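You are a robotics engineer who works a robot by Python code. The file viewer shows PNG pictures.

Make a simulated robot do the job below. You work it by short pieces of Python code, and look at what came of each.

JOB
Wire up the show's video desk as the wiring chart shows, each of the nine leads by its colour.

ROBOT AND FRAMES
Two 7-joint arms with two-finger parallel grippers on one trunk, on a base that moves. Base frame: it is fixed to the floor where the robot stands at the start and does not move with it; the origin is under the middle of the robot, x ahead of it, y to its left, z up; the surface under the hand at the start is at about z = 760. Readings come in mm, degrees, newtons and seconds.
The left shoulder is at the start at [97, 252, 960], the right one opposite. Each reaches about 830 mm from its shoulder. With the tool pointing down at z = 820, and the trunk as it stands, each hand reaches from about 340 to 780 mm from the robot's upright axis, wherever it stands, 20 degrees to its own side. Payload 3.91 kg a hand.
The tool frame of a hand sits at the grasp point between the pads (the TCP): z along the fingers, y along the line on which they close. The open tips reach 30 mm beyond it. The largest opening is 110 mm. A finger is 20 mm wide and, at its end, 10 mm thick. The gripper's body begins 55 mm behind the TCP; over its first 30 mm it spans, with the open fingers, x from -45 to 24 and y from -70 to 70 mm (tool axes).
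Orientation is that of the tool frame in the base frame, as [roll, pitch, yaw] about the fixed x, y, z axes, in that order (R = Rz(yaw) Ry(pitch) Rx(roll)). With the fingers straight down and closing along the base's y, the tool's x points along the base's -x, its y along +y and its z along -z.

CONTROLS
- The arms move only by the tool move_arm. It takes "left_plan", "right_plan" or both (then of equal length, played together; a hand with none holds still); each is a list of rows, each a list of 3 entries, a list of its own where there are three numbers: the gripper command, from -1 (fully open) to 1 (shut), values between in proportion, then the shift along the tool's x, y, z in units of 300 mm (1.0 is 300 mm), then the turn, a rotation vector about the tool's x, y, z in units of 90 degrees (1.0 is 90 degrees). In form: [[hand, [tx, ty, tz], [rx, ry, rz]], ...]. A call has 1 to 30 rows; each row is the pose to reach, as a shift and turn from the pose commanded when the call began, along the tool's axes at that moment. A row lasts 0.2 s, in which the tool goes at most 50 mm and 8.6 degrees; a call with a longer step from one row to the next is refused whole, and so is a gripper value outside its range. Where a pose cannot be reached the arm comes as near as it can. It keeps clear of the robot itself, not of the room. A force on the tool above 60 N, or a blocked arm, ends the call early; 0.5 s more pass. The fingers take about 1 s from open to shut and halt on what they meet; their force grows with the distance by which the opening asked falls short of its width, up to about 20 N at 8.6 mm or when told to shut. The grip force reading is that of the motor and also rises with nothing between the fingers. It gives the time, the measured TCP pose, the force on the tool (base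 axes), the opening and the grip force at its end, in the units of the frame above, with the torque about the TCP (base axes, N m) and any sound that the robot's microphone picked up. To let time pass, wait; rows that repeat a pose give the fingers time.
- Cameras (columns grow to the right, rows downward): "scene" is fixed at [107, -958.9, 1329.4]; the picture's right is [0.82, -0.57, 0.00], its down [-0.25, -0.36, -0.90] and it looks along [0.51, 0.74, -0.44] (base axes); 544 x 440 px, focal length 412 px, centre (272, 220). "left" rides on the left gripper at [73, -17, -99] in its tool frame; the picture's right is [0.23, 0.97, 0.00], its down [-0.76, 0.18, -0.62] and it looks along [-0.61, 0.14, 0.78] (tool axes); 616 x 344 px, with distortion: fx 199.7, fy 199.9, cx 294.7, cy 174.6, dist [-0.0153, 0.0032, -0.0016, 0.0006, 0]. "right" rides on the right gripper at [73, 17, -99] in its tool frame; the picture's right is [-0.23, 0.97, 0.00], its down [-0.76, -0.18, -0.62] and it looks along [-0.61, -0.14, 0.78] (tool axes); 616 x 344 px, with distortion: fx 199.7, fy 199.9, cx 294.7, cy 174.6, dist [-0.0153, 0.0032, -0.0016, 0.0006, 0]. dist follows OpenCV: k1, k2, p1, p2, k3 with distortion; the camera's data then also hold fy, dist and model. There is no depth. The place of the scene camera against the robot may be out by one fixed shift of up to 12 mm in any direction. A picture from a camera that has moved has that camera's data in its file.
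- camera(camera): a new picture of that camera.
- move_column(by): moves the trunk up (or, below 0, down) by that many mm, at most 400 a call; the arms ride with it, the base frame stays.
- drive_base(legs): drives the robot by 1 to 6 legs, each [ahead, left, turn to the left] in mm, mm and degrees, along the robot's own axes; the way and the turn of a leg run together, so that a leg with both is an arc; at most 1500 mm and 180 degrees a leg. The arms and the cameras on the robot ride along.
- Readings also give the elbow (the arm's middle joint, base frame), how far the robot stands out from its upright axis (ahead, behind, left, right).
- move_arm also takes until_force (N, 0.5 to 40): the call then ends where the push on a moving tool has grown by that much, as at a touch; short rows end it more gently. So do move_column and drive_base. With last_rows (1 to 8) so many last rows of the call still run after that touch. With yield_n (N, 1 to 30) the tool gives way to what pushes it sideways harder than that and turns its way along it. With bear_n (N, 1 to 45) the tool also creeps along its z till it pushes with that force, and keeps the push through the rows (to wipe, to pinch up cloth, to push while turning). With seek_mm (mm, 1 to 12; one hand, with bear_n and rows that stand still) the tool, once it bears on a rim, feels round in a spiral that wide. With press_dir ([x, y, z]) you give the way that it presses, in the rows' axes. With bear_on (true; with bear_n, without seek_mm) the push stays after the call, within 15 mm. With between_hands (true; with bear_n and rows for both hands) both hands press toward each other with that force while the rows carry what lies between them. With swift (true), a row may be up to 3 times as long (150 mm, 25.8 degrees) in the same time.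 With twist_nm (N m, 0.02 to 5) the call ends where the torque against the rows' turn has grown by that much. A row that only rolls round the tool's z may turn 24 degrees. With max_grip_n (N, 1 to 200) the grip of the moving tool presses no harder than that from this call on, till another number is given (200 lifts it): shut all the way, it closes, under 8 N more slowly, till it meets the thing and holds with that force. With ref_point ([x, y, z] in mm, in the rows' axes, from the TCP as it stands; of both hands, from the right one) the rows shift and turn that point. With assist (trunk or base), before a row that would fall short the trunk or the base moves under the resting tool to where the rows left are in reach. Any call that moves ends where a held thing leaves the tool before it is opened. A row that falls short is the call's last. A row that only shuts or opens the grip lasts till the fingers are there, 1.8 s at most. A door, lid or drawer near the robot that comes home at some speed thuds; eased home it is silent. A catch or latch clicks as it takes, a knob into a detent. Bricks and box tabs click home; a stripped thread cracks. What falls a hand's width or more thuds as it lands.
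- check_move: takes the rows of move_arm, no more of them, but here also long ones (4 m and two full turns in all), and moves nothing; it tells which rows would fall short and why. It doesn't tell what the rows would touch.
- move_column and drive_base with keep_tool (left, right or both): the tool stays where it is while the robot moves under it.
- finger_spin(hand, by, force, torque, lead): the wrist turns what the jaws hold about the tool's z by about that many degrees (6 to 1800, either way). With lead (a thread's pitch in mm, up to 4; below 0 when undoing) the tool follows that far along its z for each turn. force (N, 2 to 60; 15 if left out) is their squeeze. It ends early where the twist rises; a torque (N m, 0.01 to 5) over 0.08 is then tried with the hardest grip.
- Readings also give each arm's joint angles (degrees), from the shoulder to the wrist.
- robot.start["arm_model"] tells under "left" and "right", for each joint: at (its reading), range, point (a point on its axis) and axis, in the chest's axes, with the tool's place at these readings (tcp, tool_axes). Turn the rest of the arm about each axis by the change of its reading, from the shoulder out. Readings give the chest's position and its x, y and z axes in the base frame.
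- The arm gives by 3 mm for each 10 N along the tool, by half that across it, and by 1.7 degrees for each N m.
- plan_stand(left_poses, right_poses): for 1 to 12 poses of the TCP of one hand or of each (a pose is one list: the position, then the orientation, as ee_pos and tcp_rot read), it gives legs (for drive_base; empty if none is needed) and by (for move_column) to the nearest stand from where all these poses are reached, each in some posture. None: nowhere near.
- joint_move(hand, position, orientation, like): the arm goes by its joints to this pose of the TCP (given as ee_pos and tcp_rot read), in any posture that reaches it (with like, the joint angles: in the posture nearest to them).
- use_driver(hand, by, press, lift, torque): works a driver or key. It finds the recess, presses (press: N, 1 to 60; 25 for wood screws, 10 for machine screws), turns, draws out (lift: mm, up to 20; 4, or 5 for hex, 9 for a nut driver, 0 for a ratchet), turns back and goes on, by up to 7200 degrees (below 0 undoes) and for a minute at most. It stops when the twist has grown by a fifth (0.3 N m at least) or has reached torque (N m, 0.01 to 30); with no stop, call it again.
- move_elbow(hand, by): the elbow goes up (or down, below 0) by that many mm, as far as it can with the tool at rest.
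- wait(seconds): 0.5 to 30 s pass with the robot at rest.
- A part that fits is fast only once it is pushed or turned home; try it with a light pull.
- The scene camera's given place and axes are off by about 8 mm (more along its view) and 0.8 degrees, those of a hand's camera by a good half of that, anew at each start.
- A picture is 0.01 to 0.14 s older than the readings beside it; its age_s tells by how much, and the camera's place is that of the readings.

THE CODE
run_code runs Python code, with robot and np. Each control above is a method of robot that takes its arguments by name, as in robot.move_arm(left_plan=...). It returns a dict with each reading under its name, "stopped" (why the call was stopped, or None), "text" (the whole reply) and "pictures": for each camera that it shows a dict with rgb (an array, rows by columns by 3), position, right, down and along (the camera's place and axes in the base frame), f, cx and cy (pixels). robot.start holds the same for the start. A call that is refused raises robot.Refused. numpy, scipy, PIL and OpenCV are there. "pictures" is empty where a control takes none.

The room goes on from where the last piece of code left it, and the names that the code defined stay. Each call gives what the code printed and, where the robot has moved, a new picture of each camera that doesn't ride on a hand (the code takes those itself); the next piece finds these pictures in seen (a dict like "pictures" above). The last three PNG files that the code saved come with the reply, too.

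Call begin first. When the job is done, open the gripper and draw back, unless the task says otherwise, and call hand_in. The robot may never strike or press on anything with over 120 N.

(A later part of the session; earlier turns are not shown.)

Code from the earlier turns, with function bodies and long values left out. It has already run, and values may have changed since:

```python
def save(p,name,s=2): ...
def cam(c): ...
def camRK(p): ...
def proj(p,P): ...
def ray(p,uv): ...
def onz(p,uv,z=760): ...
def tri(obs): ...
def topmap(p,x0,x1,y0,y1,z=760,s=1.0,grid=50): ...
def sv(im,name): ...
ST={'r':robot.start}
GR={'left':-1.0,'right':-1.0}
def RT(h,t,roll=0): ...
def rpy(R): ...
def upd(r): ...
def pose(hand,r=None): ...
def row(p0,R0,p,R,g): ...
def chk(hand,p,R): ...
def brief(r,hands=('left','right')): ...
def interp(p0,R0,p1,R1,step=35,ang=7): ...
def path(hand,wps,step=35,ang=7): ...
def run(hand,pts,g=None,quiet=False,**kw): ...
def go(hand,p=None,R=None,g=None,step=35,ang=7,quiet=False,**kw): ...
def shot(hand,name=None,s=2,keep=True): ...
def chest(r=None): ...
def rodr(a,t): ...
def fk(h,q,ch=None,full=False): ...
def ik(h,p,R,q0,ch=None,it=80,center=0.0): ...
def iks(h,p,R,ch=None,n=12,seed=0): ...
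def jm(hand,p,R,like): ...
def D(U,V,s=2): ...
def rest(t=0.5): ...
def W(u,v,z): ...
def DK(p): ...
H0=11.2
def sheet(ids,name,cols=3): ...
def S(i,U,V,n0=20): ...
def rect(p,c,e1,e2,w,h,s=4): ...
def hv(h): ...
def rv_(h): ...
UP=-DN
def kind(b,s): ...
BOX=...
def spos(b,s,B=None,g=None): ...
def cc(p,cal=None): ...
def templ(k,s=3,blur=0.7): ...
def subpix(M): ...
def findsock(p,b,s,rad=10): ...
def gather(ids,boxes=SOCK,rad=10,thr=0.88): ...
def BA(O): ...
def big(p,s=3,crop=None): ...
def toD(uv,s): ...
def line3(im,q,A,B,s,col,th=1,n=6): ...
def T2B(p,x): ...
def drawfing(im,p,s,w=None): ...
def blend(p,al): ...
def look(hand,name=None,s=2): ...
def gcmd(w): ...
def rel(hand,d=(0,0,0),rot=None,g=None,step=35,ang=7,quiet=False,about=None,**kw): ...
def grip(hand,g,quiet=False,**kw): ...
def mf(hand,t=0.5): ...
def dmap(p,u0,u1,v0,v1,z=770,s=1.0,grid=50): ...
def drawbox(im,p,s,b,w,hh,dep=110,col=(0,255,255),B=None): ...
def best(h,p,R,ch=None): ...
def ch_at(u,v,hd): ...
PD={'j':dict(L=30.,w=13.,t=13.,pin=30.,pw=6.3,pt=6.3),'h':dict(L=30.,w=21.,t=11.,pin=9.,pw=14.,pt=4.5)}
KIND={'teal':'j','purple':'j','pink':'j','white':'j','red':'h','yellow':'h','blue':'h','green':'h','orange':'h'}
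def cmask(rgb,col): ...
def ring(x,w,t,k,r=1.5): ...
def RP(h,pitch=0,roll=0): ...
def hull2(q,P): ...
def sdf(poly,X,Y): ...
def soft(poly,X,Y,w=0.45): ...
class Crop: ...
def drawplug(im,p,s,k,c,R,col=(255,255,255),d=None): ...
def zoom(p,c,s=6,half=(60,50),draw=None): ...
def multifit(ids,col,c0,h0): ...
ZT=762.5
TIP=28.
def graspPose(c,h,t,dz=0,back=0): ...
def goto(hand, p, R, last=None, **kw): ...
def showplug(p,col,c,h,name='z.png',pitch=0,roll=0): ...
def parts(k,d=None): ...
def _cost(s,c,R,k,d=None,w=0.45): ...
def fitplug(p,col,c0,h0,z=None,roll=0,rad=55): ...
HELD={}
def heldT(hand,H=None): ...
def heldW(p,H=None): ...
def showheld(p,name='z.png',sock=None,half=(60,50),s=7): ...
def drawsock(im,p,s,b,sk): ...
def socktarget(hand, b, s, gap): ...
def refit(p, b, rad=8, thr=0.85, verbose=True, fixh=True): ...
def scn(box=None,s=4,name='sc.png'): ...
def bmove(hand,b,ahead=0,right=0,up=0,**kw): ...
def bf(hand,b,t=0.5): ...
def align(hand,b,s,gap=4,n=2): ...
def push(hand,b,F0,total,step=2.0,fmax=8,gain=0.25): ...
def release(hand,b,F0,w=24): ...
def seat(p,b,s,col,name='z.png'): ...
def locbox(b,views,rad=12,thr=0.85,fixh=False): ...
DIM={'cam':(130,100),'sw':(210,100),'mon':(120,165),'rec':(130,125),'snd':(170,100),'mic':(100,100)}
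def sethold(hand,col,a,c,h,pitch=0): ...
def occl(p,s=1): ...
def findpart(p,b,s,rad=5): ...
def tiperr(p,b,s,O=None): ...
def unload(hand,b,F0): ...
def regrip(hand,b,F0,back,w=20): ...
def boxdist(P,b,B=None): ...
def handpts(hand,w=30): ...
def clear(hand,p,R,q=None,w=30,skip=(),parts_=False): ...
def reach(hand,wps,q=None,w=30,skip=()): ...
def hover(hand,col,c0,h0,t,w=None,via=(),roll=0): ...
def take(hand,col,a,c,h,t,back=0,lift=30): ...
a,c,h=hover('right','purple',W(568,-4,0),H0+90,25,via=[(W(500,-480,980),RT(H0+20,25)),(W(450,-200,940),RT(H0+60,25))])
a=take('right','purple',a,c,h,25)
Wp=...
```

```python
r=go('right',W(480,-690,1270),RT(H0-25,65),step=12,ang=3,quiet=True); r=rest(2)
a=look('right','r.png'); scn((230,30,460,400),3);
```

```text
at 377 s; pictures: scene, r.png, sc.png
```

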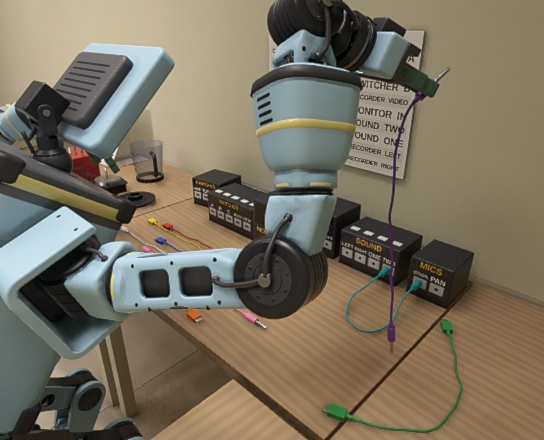

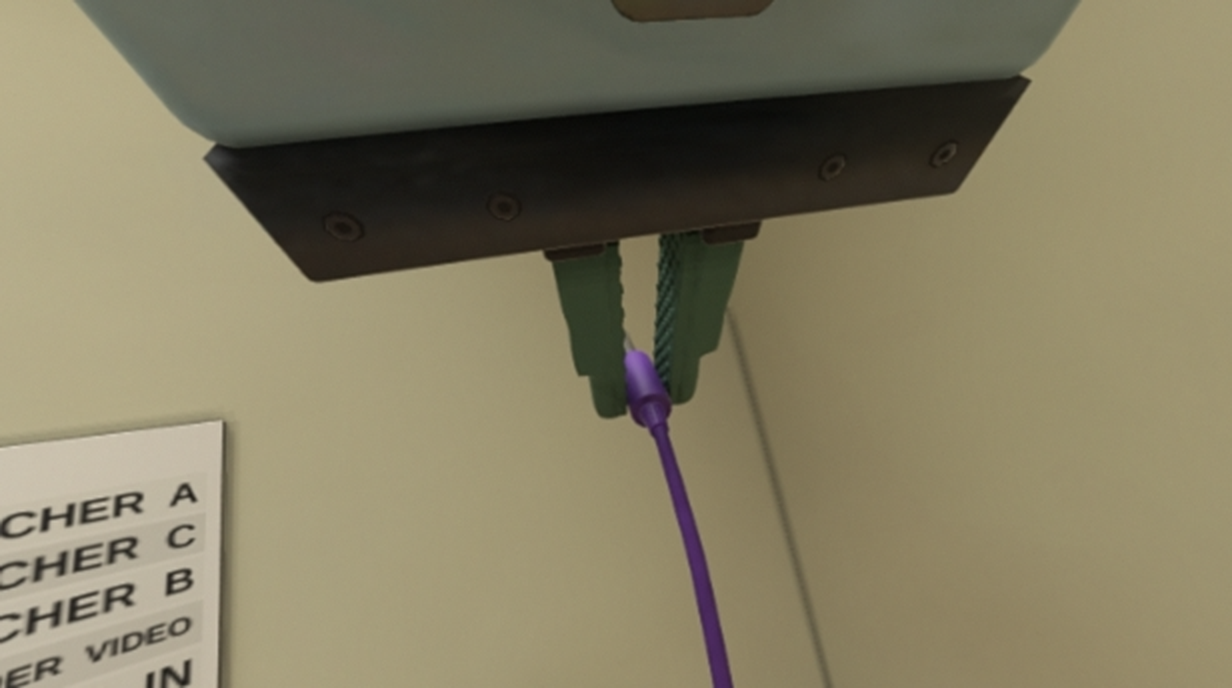

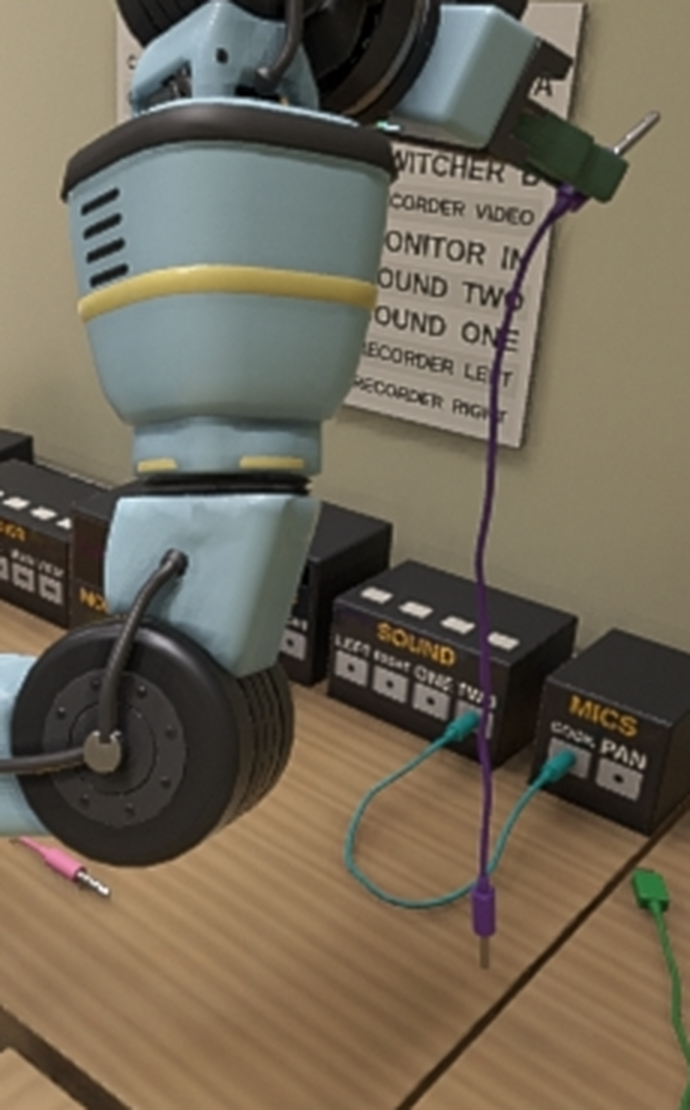

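```python
def headings(hand,u,v,t):
    out={}
    for sg in(1,-1):
        q=best(hand,*graspPose(W(u,v,769),H0,t))[0]
        for hh in range(0,sg*261,sg*20):
            q,e,mg=ik(hand,*graspPose(W(u,v,769),H0+hh,t),q,it=30,center=0.05)
            out[hh]=round(mg) if e<1 else 'x'
    print(hand,u,v,t,' '.join('%d:%s'%(k,out[k]) for k in sorted(out)))
for u,v in((330,-620),(380,-750),(350,-480)):
    for t in(10,18): headings('right',u,v,t)
```

```text
right 330 -620 10 -260:x -240:x -220:x -200:x -180:x -160:0 -140:3 -120:15 -100:12 -80:10 -60:9 -40:9 -20:10 0:11 20:13 40:16 60:19 80:21 100:23 120:24 140:24 160:23 180:16 200:x 220:x 240:x 260:x
right 330 -620 18 -260:x -240:x -220:x -200:x -180:x -160:0 -140:x -120:12 -100:10 -80:6 -60:4 -40:3 -20:5 0:8 20:12 40:16 60:21 80:25 100:28 120:25 140:20 160:15 180:12 200:1 220:x 240:x 260:x
right 380 -750 10 -260:x -240:x -220:x -200:0 -180:0 -160:10 -140:20 -120:23 -100:26 -80:30 -60:34 -40:37 -20:39 0:40 20:39 40:36 60:33 80:29 100:25 120:22 140:19 160:9 180:x 200:x 220:x 240:x 260:x
right 380 -750 18 -260:x -240:x -220:x -200:x -180:x -160:9 -140:12 -120:17 -100:23 -80:30 -60:31 -40:31 -20:33 0:37 20:39 40:42 60:35 80:28 100:22 120:16 140:12 160:7 180:x 200:x 220:x 240:x 260:x
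right 350 -480 10 -260:x -240:x -220:x -200:x -180:x -160:x -140:x -120:x -100:3 -80:1 -60:x -40:x -20:x 0:x 20:x 40:1 60:3 80:6 100:8 120:10 140:11 160:11 180:11 200:10 220:8 240:x 260:x
right 350 -480 18 -260:x -240:x -220:x -200:x -180:x -160:x -140:x -120:x -100:4 -80:x -60:x -40:x -20:x 0:x 20:x 40:x 60:4 80:8 100:12 120:15 140:17 160:17 180:12 200:9 220:8 240:x 260:x
at 377 s; pictures: none, as the robot has not moved
```

```python
def layway(hand,A,Bp,tg,t0=70,L=462,n=7,head=None):
    # hanging tip touches down at A (desk u,v); the held plug's rear then runs, lead nearly taut, to Bp (u,v,z)
    A=np.array(A,float);Bp=np.array(Bp,float);D_=np.linalg.norm(Bp[:2]-A);e=(Bp[:2]-A)/D_
    hd=H0+np.degrees(np.arctan2(e[1],e[0])) if head is None else head
    out=[]
    for k in range(n):
        x=D_*k/n; zz=np.sqrt(max(L*L-x*x,0))*(1-0.22*np.sin(np.pi*min(1,x/L)*0.62))
        t=tg+(t0-tg)*(zz/L)**1.2
        off=hv(hd)*(18+16*np.cos(np.radians(t-tg)))
        out.append((W(*(A+e*x),ZT+zz+18)+off,RT(hd,t)))
    return out
tg=socktarget('right','mic','P',14)
Wp=layway('right',(310,-450),(650,-691,800),25,t0=65)
for p,R in Wp: print(DK(p))
top=(Wp[0][0]+UP*35,Wp[0][1])
if reach('right',[top]+Wp+[tg]):
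    r=run('right',path('right',[top],step=12,ang=3),quiet=True); r=rest(2.5)
    r=run('right',path('right',Wp[:4],step=12,ang=3)); r=rest(1)
```

```text
[ 334.68 -467.5  1242.5 ]
[ 383.68 -502.23 1213.61]
[ 432.71 -536.98 1179.64]
[ 481.72 -571.72 1142.48]
[ 530.71 -606.44 1102.92]
[ 579.66 -641.14 1059.93]
[ 628.58 -675.82 1009.17]
reach err 113.4 margin 0.0 clear (48.1, 'mic', 'hand[-10  15  27]') [ 656. -692.  823.] q [117.  63. -74.  65.  82. -70.   1.]
at 377 s; pictures: none, as the robot has not moved
```

```python
q0=np.array(ST['r']['right_joint angles'])
for hd in(-90,-60,-35,0,30,60):
    o=[]
    for t in(45,55,65,80):
        p=W(310,-450,1260)+hv(H0+hd)*32
        q,e,mg=ik('right',p,RT(H0+hd,t),q0,it=60,center=0.05);o.append((t,round(e),round(mg)))
    print(hd,o)
print(ST['r']['chest position'])
```

```text
-90 [(45, 304, 0), (55, 314, 0), (65, 305, 0), (80, 272, 0)]
-60 [(45, 209, 0), (55, 204, 0), (65, 193, 0), (80, 169, 0)]
-35 [(45, 134, 0), (55, 121, 0), (65, 105, 0), (80, 80, 0)]
0 [(45, 44, 0), (55, 19, 0), (65, 0, 0), (80, 0, 7)]
30 [(45, 0, 0), (55, 0, 7), (65, 0, 14), (80, 0, 19)]
60 [(45, 0, 4), (55, 0, 11), (65, 0, 21), (80, 0, 28)]
[97.5, -115.6, 1000.0]
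at 377 s; pictures: none, as the robot has not moved
```

```python
Wp=layway('right',(305,-450),(650,-691,800),25,t0=75,head=H0+15)
Wp=Wp[:3]+[(p,RT(H0,np.degrees(np.arccos(-R[2,2])))) for p,R in Wp[3:]]
top=(Wp[0][0]+UP*35,Wp[0][1])
if reach('right',[(W(450,-560,1275),RT(H0+10,75)),top]+Wp+[tg]):
    r=run('right',path('right',[(W(450,-560,1275),RT(H0+10,75)),top],step=12,ang=3),quiet=True); r=rest(2.5)
    r=run('right',path('right',Wp[:5],step=12,ang=3)); r=rest(1); scn((150,150,480,440),3)
    r=run('right',path('right',Wp[5:]+[tg],step=12,ang=3)); r=rest(1)
    a=look('right');print(tiperr(a,'mic','P')[:3]);showheld(a,sock=('mic','P'));
```

```text
reach err 0.0 margin 11.0 clear (48.1, 'mic', 'hand[-10  15  27]') [ 656. -692.  823.] q [108.  61. -57.  65.  75. -75.  -0.]
t=394.8 stopped=None
 right p=[634.3, -464.9, 1101.4] rpy=[179.8, 57.4, -168.7] F=[-0.4, -0.2, -0.5] T=[0.04, 0.0, -0.01] w=12.8 gf=20.5 q=[115.0, 77.2, -34.4, 112.6, 74.1, -83.0, 29.5]
 extra: {"right joints allow a turn about the tool's z of": [140.0, -200.0]}
t=402.1 stopped=None
 right p=[778.1, -550.4, 822.1] rpy=[-179.8, 25.9, -168.9] F=[0.7, 0.2, -0.7] T=[-0.01, 0.01, 0.03] w=12.8 gf=19.8 q=[103.9, 59.5, -50.4, 64.9, 71.0, -76.8, -0.5]
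 extra: {"right joints allow a turn about the tool's z of": [230.0, -170.0]}
(array([13.84,  2.64,  1.13]), array([0.21, 0.11, 0.19]), 'part 0.98 0.19')
at 404 s; pictures: scene, sc.png, z.png
```

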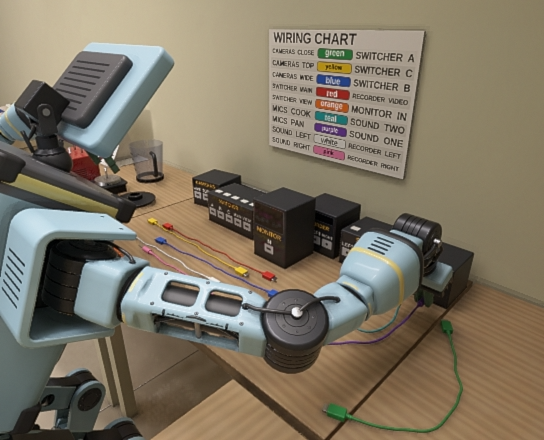

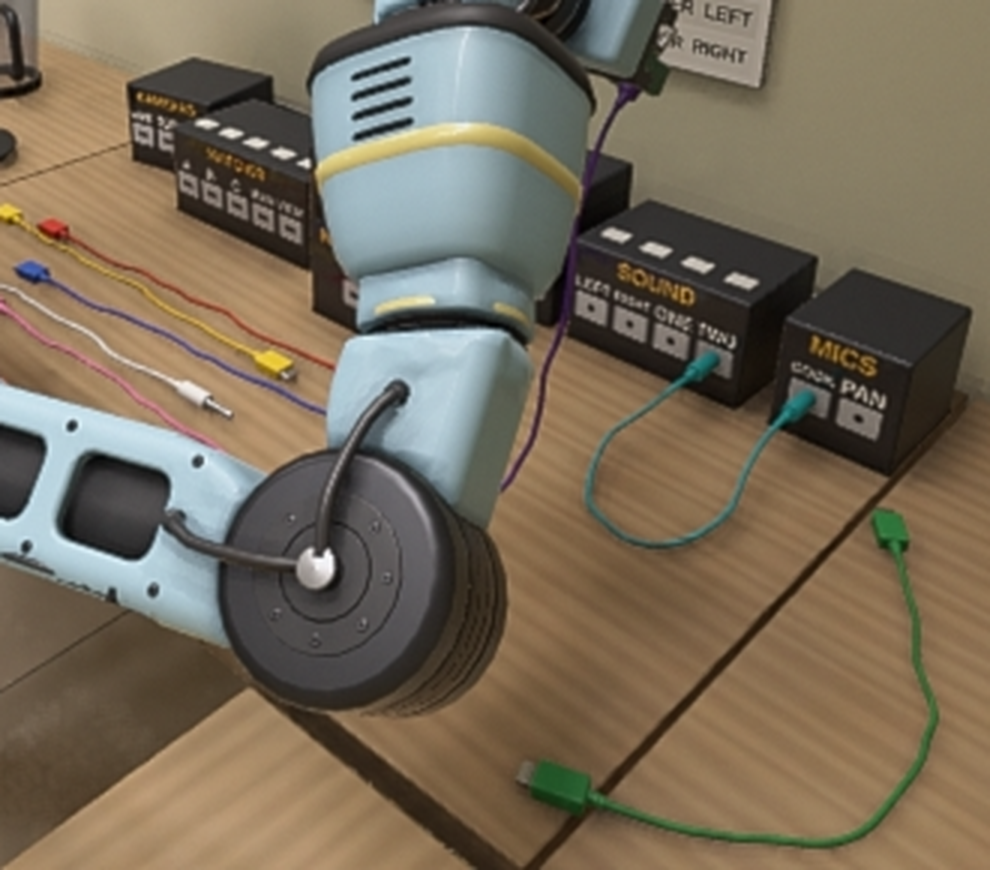

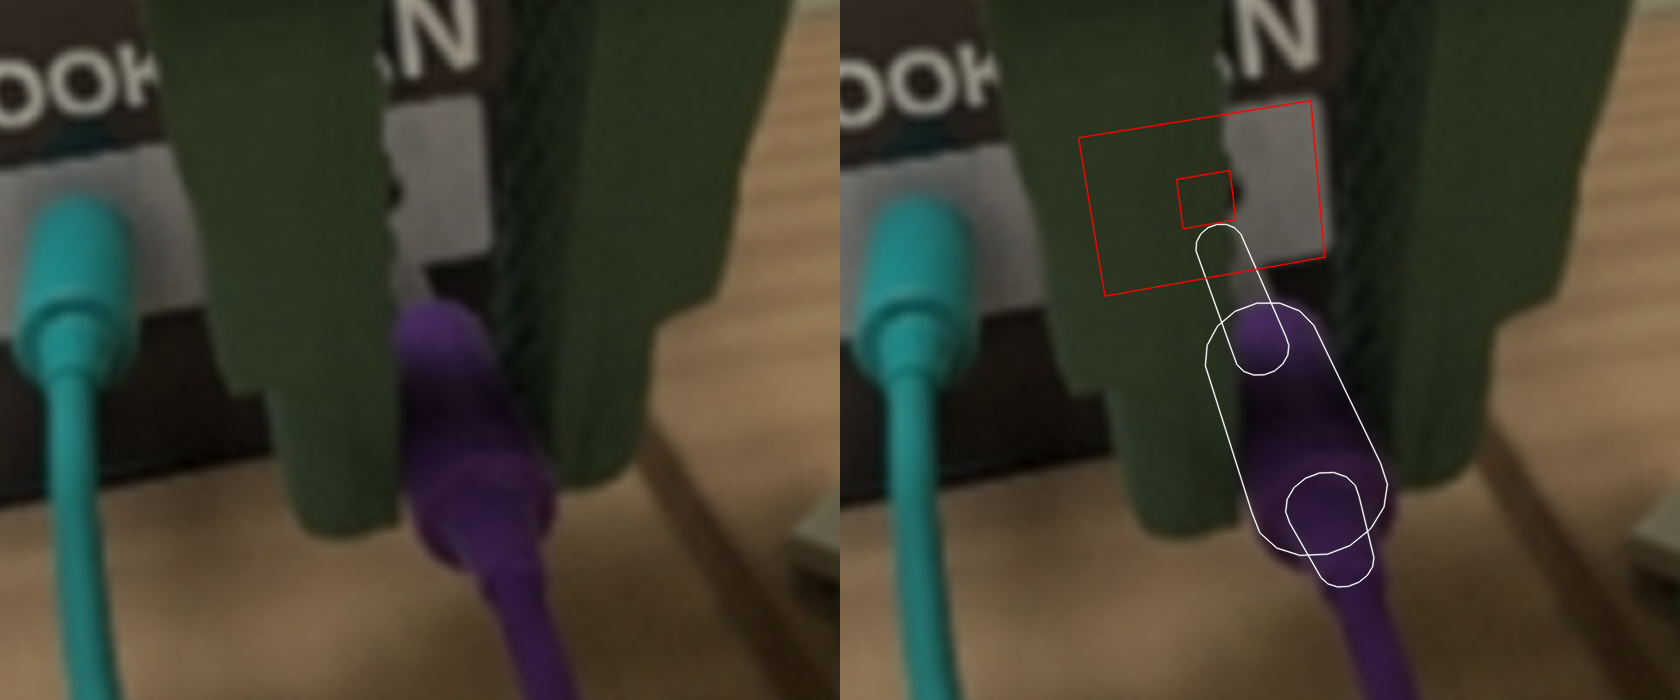

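```python
def push(hand,b,F0,total,step=2.0,fmax=15,gain=0.25,after=2.0,mouth=6):
    f=hv(BOX[b][2]);e=rv_(BOX[b][2]);p0=pose(hand)[0];F=bf(hand,b)-F0;done=0;snap=None;log=[]
    while done<total-1e-6 and -F[0]<(fmax if done>mouth else 8):
        st=min(step if -F[0]<fmax-6 else 1.0,total-done)
        lat=np.clip(F[1:]*gain,-0.8,0.8)
        r=bmove(hand,b,st,lat[0],lat[1],quiet=True);done+=st
        r2=rest();Fm=np.array(r2[hand+'_mean force']);F=np.array([Fm@f,Fm@e,Fm[2]])-F0
        hd=[x['heard'] for x in(r,r2) if 'heard' in x]
        d=pose(hand)[0]-p0
        log.append('%.0f/%.1f:(%.1f %.1f %.1f)%s'%(done,d@f,*F,hd or ''))
        if hd and snap is None: snap=done
        if r['stopped'] or (snap is not None and done>=snap+after): break
    print('  '.join(log));print('width',r2[hand+'_width'] if log else None,'snap',snap)
    return snap is not None
def insert(hand,b,s,total=None,fmax=15):
    k=KIND[HELD[hand]['col']]
    a,d=align(hand,b,s)
    F0=bf(hand,b)
    bmove(hand,b,d[0]+2,step=1.5,until_force=3,quiet=True)
    a=look(hand);d=tiperr(a,b,s);print('at mouth',d[:3])
    ok=push(hand,b,F0,total or PD[k]['pin']+d[0][0]+7,fmax=fmax,step=2 if k=='j' else 1.2,mouth=6 if k=='j' else 3)
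    a=look(hand);showheld(a,sock=(b,s));print('tip',tiperr(a,b,s)[:3])
    return ok,F0
ok,F0=insert('right','mic','P')
```

```text
err [13.83  2.53  1.18] ang [0.21 0.11 0.19] plates part 0.98 0.19
err [ 3.61 -1.18  1.73] ang [-0.09 -0.34  0.22] plates part 0.96 0.16
err [ 5.2  -0.23 -0.56] ang [-0.08 -0.4   0.18] plates part 0.97 0.16
at mouth (array([-1.43,  1.93, -1.28]), array([-0.05, -0.32,  0.15]), 'part 0.93 0.12')
2/1.5:(-1.9 -1.1 -2.9)  4/4.3:(-0.9 -1.0 -3.6)  6/6.6:(-1.6 -1.3 -3.7)  8/9.3:(-0.5 -0.3 -0.9)  10/9.3:(-2.0 -0.6 -0.4)  12/9.2:(-4.3 0.4 0.2)  14/13.7:(-3.0 0.1 0.5)  16/15.3:(-2.9 -0.3 1.0)  18/16.6:(-5.4 -0.2 1.3)  20/16.8:(-7.2 -0.9 0.1)  22/18.4:(-10.1 -1.3 -0.2)  23/19.5:(-11.6 -1.2 0.6)  24/21.5:(-8.8 -0.5 1.0)  26/22.6:(-9.0 1.0 -0.3)  27/24.9:(-8.8 0.3 0.1)  29/26.2:(-9.2 -0.3 0.5)  30/27.1:(-9.0 -1.0 0.0)['snap']  32/29.6:(-9.4 0.2 -0.2)
width 12.8 snap 30.0
tip (array([-30.84,  -0.16,  -0.38]), array([ 0.21, -0.9 ,  0.31]), 'part -1.00 0.03')
at 428 s; pictures: scene, z.png
```

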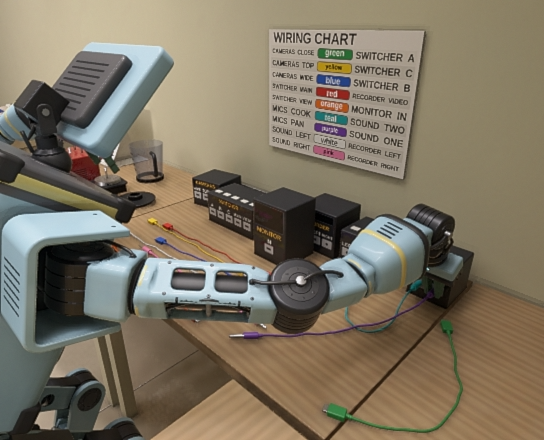

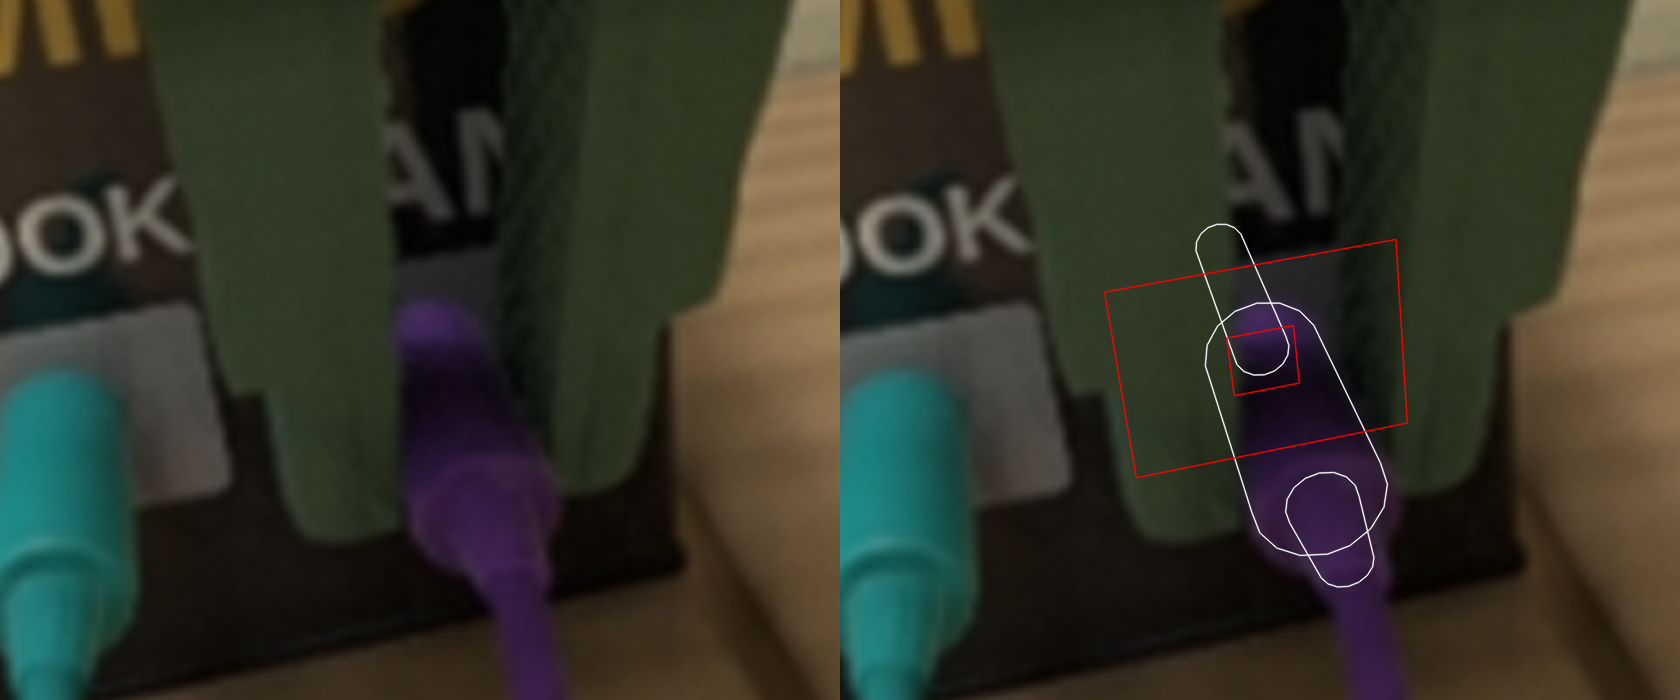

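```python
def bottom(hand,b,F0,f=13,mx=5):
    log=[]
    for k in range(int(mx/0.8)):
        F=bf(hand,b)-F0;log.append('%.1f'%F[0])
        if -F[0]>f: break
        r=bmove(hand,b,0.8,np.clip(F[1]*.2,-.5,.5),np.clip(F[2]*.2,-.5,.5),quiet=True)
        if 'heard' in r: log.append(r['heard'])
    print('bottom',log)
bottom('right','mic',F0)
release('right','mic',F0)
r=go('right',W(650,-660,900),RT(H0+10,15),g=gcmd(110),quiet=True)
a=look('right');seat(a,'mic','P','purple');
Wp=[(W(480,-600,920),RT(H0+60,15)),(W(370,-530,880),RT(H0+135,15))]
if reach('right',Wp):
    r=run('right',path('right',Wp),g=gcmd(40))
    a=look('right');sv(dmap(a,230,480,-680,-330,z=769,s=3),'m1.png')
```

```text
bottom ['-9.4', '-10.5', '-14.5']
before opening [-2.97  1.22 -0.34]
reach err 0.0 margin 10.2 clear (70.6, 'mic', 'hand[-10 -25  27]') [ 634. -654.  903.] q [ 118.   85.  -67.  121.  112. -105.  -96.]
t=441.1 stopped=None
 right p=[467.3, -447.1, 879.2] rpy=[179.9, 14.8, -33.8] F=[0.3, 0.3, 0.7] T=[0.01, -0.02, -0.03] w=39.8 gf=0.0 q=[97.1, 84.2, -44.9, 120.5, 110.9, -106.9, -94.8]
 extra: {"right joints allow a turn about the tool's z of": [260.0, -70.0]}
at 442 s; pictures: scene, z.png, m1.png
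```

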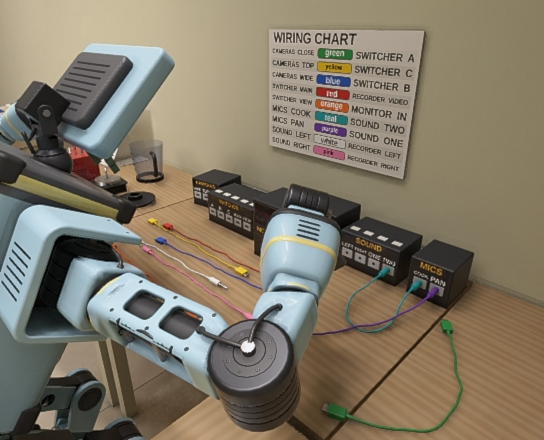

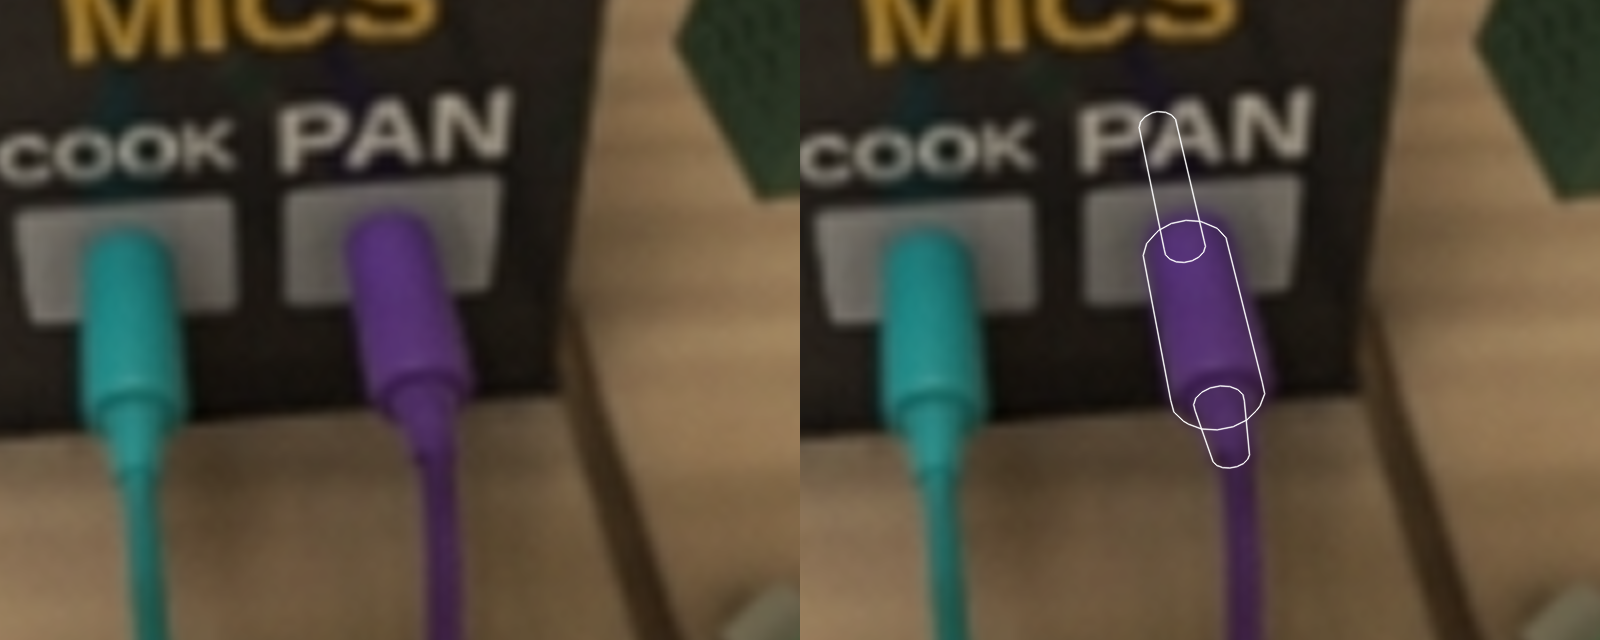

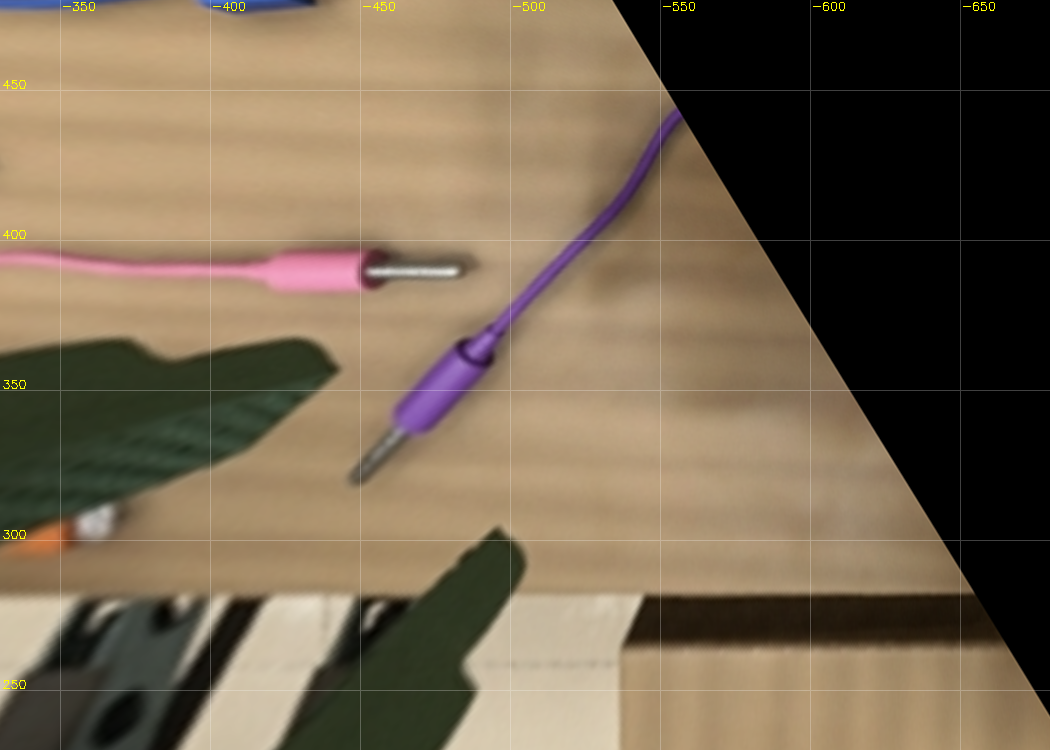

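```python
a,c,h=hover('right','purple',W(350,-478,0),H0+136,20)
```

```text
reach err 0.0 margin 9.4 clear (206.2, 'mon', 'hand[  24  -56 -130]') [ 355. -483.  809.] q [ 92.  83. -57. 126. 106. -93. -93.]
fit [ 350.97 -477.7   769.  ] h 147.7 sc 0.87
reach err 0.0 margin 16.8 clear (204.7, 'mon', 'hand[  24  -56 -130]') [ 356. -482.  807.] q [ 89.  82. -53. 126. 106. -94. -93.]
fit [ 351.36 -478.24  769.  ] h 147.5 sc 0.83
at 444 s; pictures: scene, z.png
```

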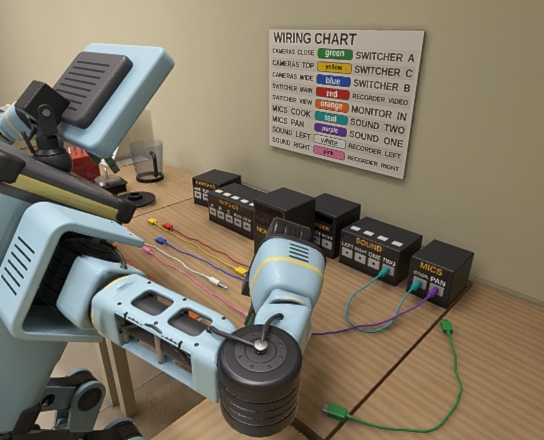

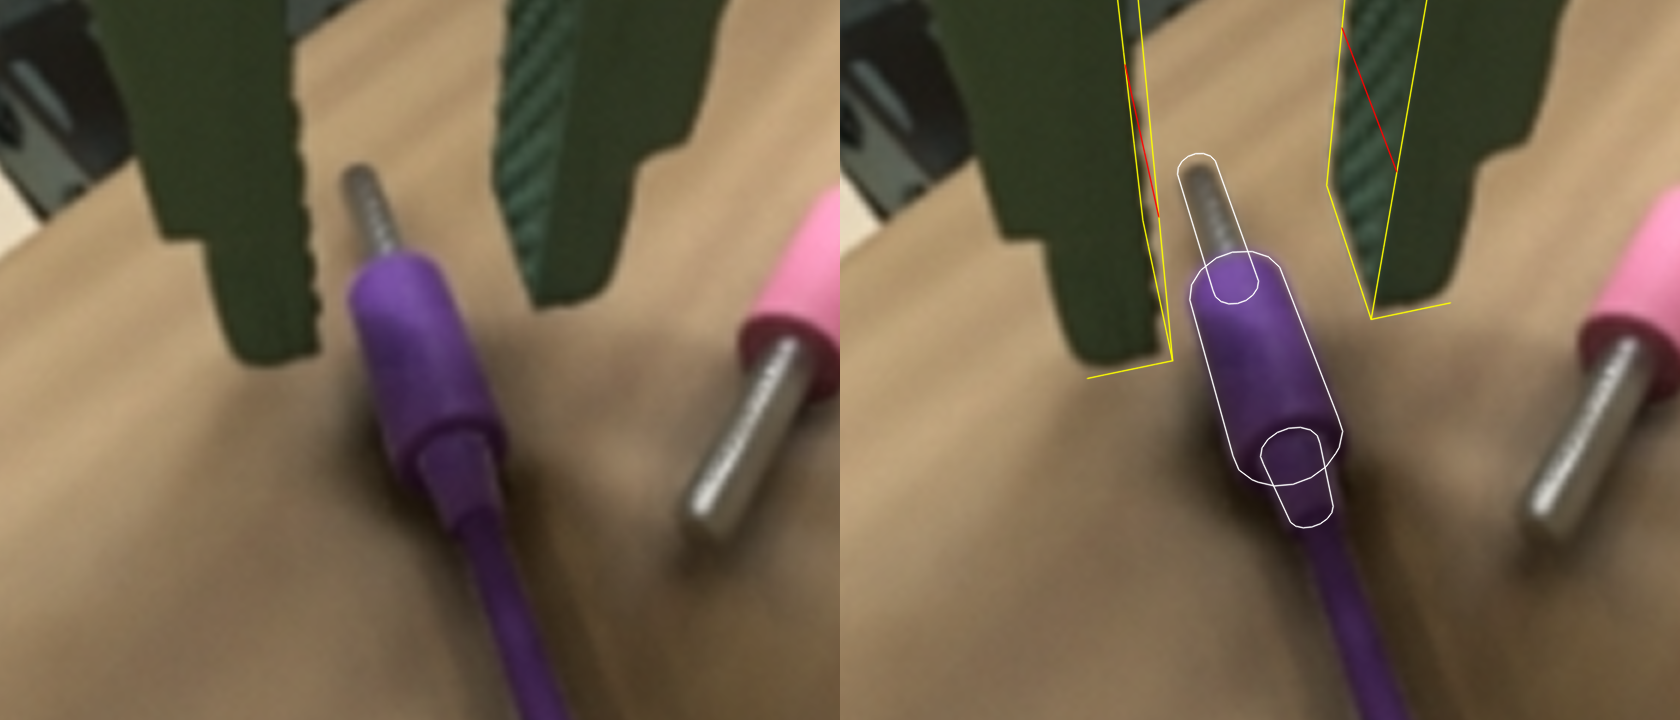

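```python
a=take('right','purple',a,c,h,20,lift=20)
HELD['right']['t']-=0.5
def carry(hand,b,s,via,gap=14):
    tg=socktarget(hand,b,s,gap);pre=socktarget(hand,b,s,gap+25);pre=(pre[0]+UP*15,pre[1])
    Wp=list(via)+[pre,tg]
    if not reach(hand,Wp+[socktarget(hand,b,s,-PD[KIND[HELD[hand]['col']]]['pin']+5)],w=ST['r'][hand+'_width']+4): print('NOT GOING');return None
    r=run(hand,path(hand,Wp,step=15,ang=4),quiet=True)
    a=look(hand,'r.png');print(tiperr(a,b,s)[:3],'width',ST['r'][hand+'_width']);showheld(a,sock=(b,s));return a
if ST['r']['right_width']>11:
    a=carry('right','snd','1',[(W(420,-510,850),RT(H0+100,20)),(W(520,-510,850),RT(H0+40,20))])
```

```text
touch True dz -0.5
in tool [ 1.97  0.81 23.82] dh 0.8 ahead 6.3
width 12.7
width 12.7
reach err 0.0 margin 19.4 clear (8.4, 'snd', 'hand[-10   8  27]') [ 697. -531.  823.] q [115.  47. -67.  70.  71. -82.  20.]
(array([13.39,  2.54,  0.83]), array([-0.06,  0.12, -0.15]), 2) width 12.9
at 458 s; pictures: scene, r.png, z.png
```

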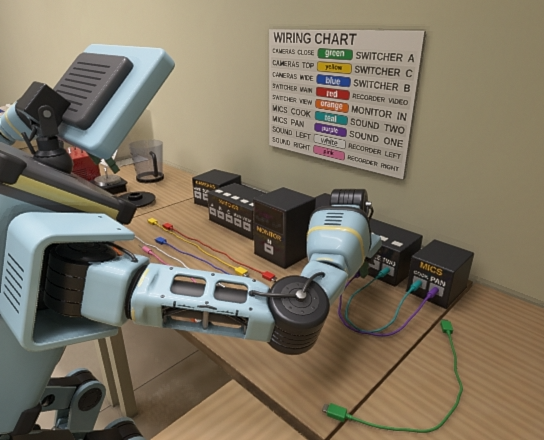

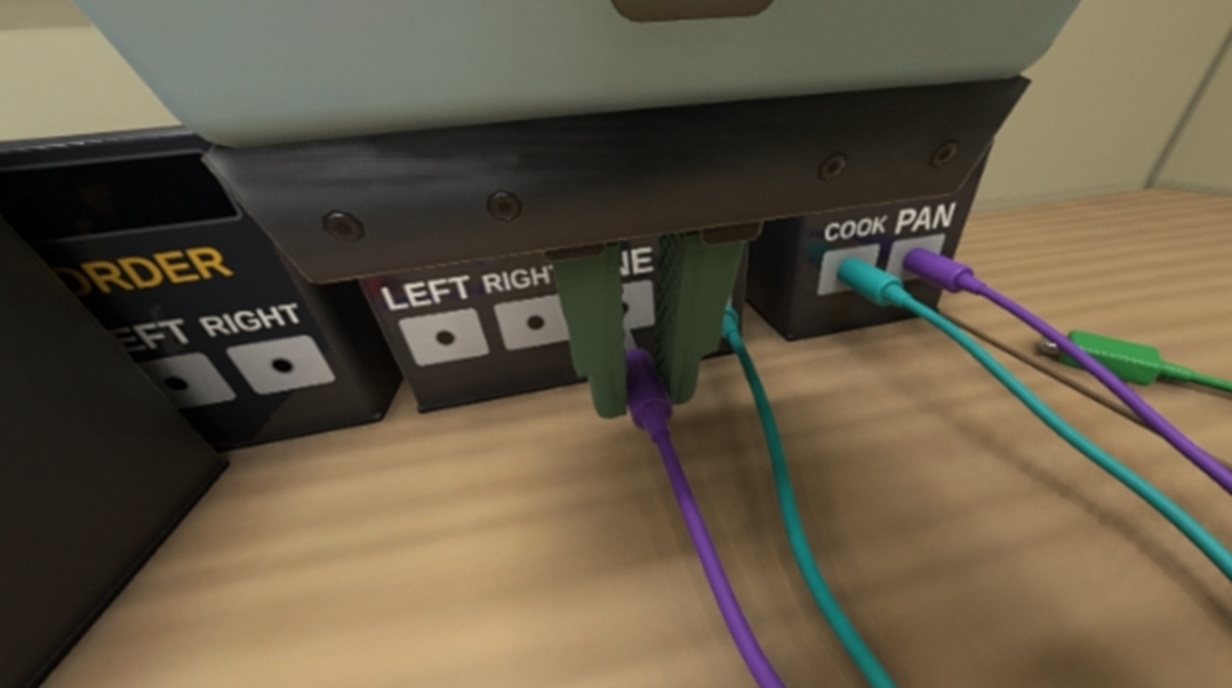

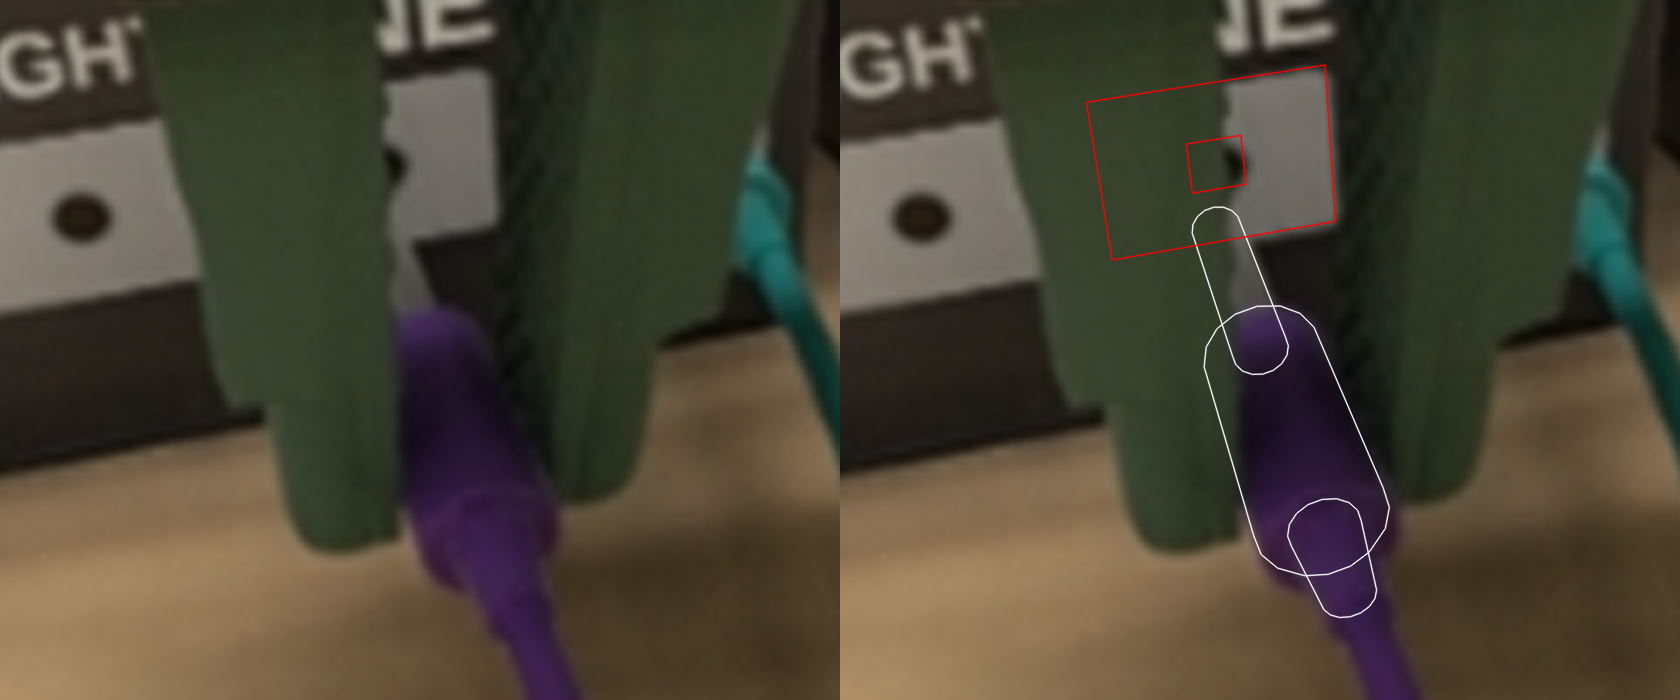

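```python
def finish(hand,b,s,col,F0,w=24,view=None,f=13):
    bottom(hand,b,F0,f)
    release(hand,b,F0,w)
    hd=BOX[b][2]+(10 if hand=='right' else -10)
    vp=view or (spos(b,s)-hv(BOX[b][2])*75+UP*100,RT(hd,15))
    if reach(hand,[vp],w=100): go(hand,*vp,g=gcmd(100),quiet=True)
    a=look(hand,'r.png');seat(a,b,s,col);return a
ok,F0=insert('right','snd','1')
if ok: a=finish('right','snd','1','purple',F0)
```

```text
err [13.39  2.61  0.79] ang [-0.06  0.11 -0.16] plates 2
err [ 4.27  0.04 -0.88] ang [-0.04  0.15 -0.18] plates 2
err [ 3.43 -0.68  0.46] ang [-0.1   0.1  -0.17] plates 2
at mouth (array([-1.32, -0.02,  0.46]), array([-0.02,  0.18, -0.16]), 2)
2/2.3:(-1.1 -0.7 0.1)  4/5.2:(0.0 -0.3 0.3)  6/5.6:(0.1 -0.2 0.1)  8/8.4:(-1.8 -0.7 0.2)  10/9.0:(-4.1 -0.7 0.5)  12/10.7:(-5.7 0.3 0.3)  14/12.8:(-5.3 -0.7 0.4)  16/15.4:(-5.1 -0.4 0.1)  18/16.1:(-6.3 0.2 0.1)  20/16.3:(-10.0 -1.2 0.6)  21/18.3:(-11.5 -0.4 0.8)  22/18.7:(-12.6 -0.3 0.9)  23/18.5:(-12.7 -0.3 0.6)  24/19.1:(-14.3 0.4 0.8)  25/20.4:(-12.0 -0.4 0.5)  26/22.6:(-11.3 -0.2 -0.7)  27/24.2:(-11.8 0.5 -0.6)  28/24.5:(-12.5 0.1 1.1)  29/25.2:(-11.9 0.6 -0.8)  30/25.9:(-12.4 0.8 0.5)  31/27.6:(-12.3 0.5 0.5)  32/27.7:(-12.2 0.6 0.6)  33/29.2:(-11.6 -0.3 -0.5)['snap']  34/29.0:(-13.2 0.0 -0.7)  35/29.1:(-17.1 -0.8 0.5)
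width 12.8 snap 33.0
tip (array([-30.16,   0.13,  -0.5 ]), array([-0.06, -1.39, -0.13]), 2)
bottom ['-16.9']
before opening [-1.72  1.02  0.63]
reach err 0.0 margin 17.2 clear (38.3, 'snd', 'hand[-10 -60  27]') [ 663. -530.  892.] q [118.  50. -59.  77.  75. -98.  12.]
at 495 s; pictures: scene, r.png, z.png
```

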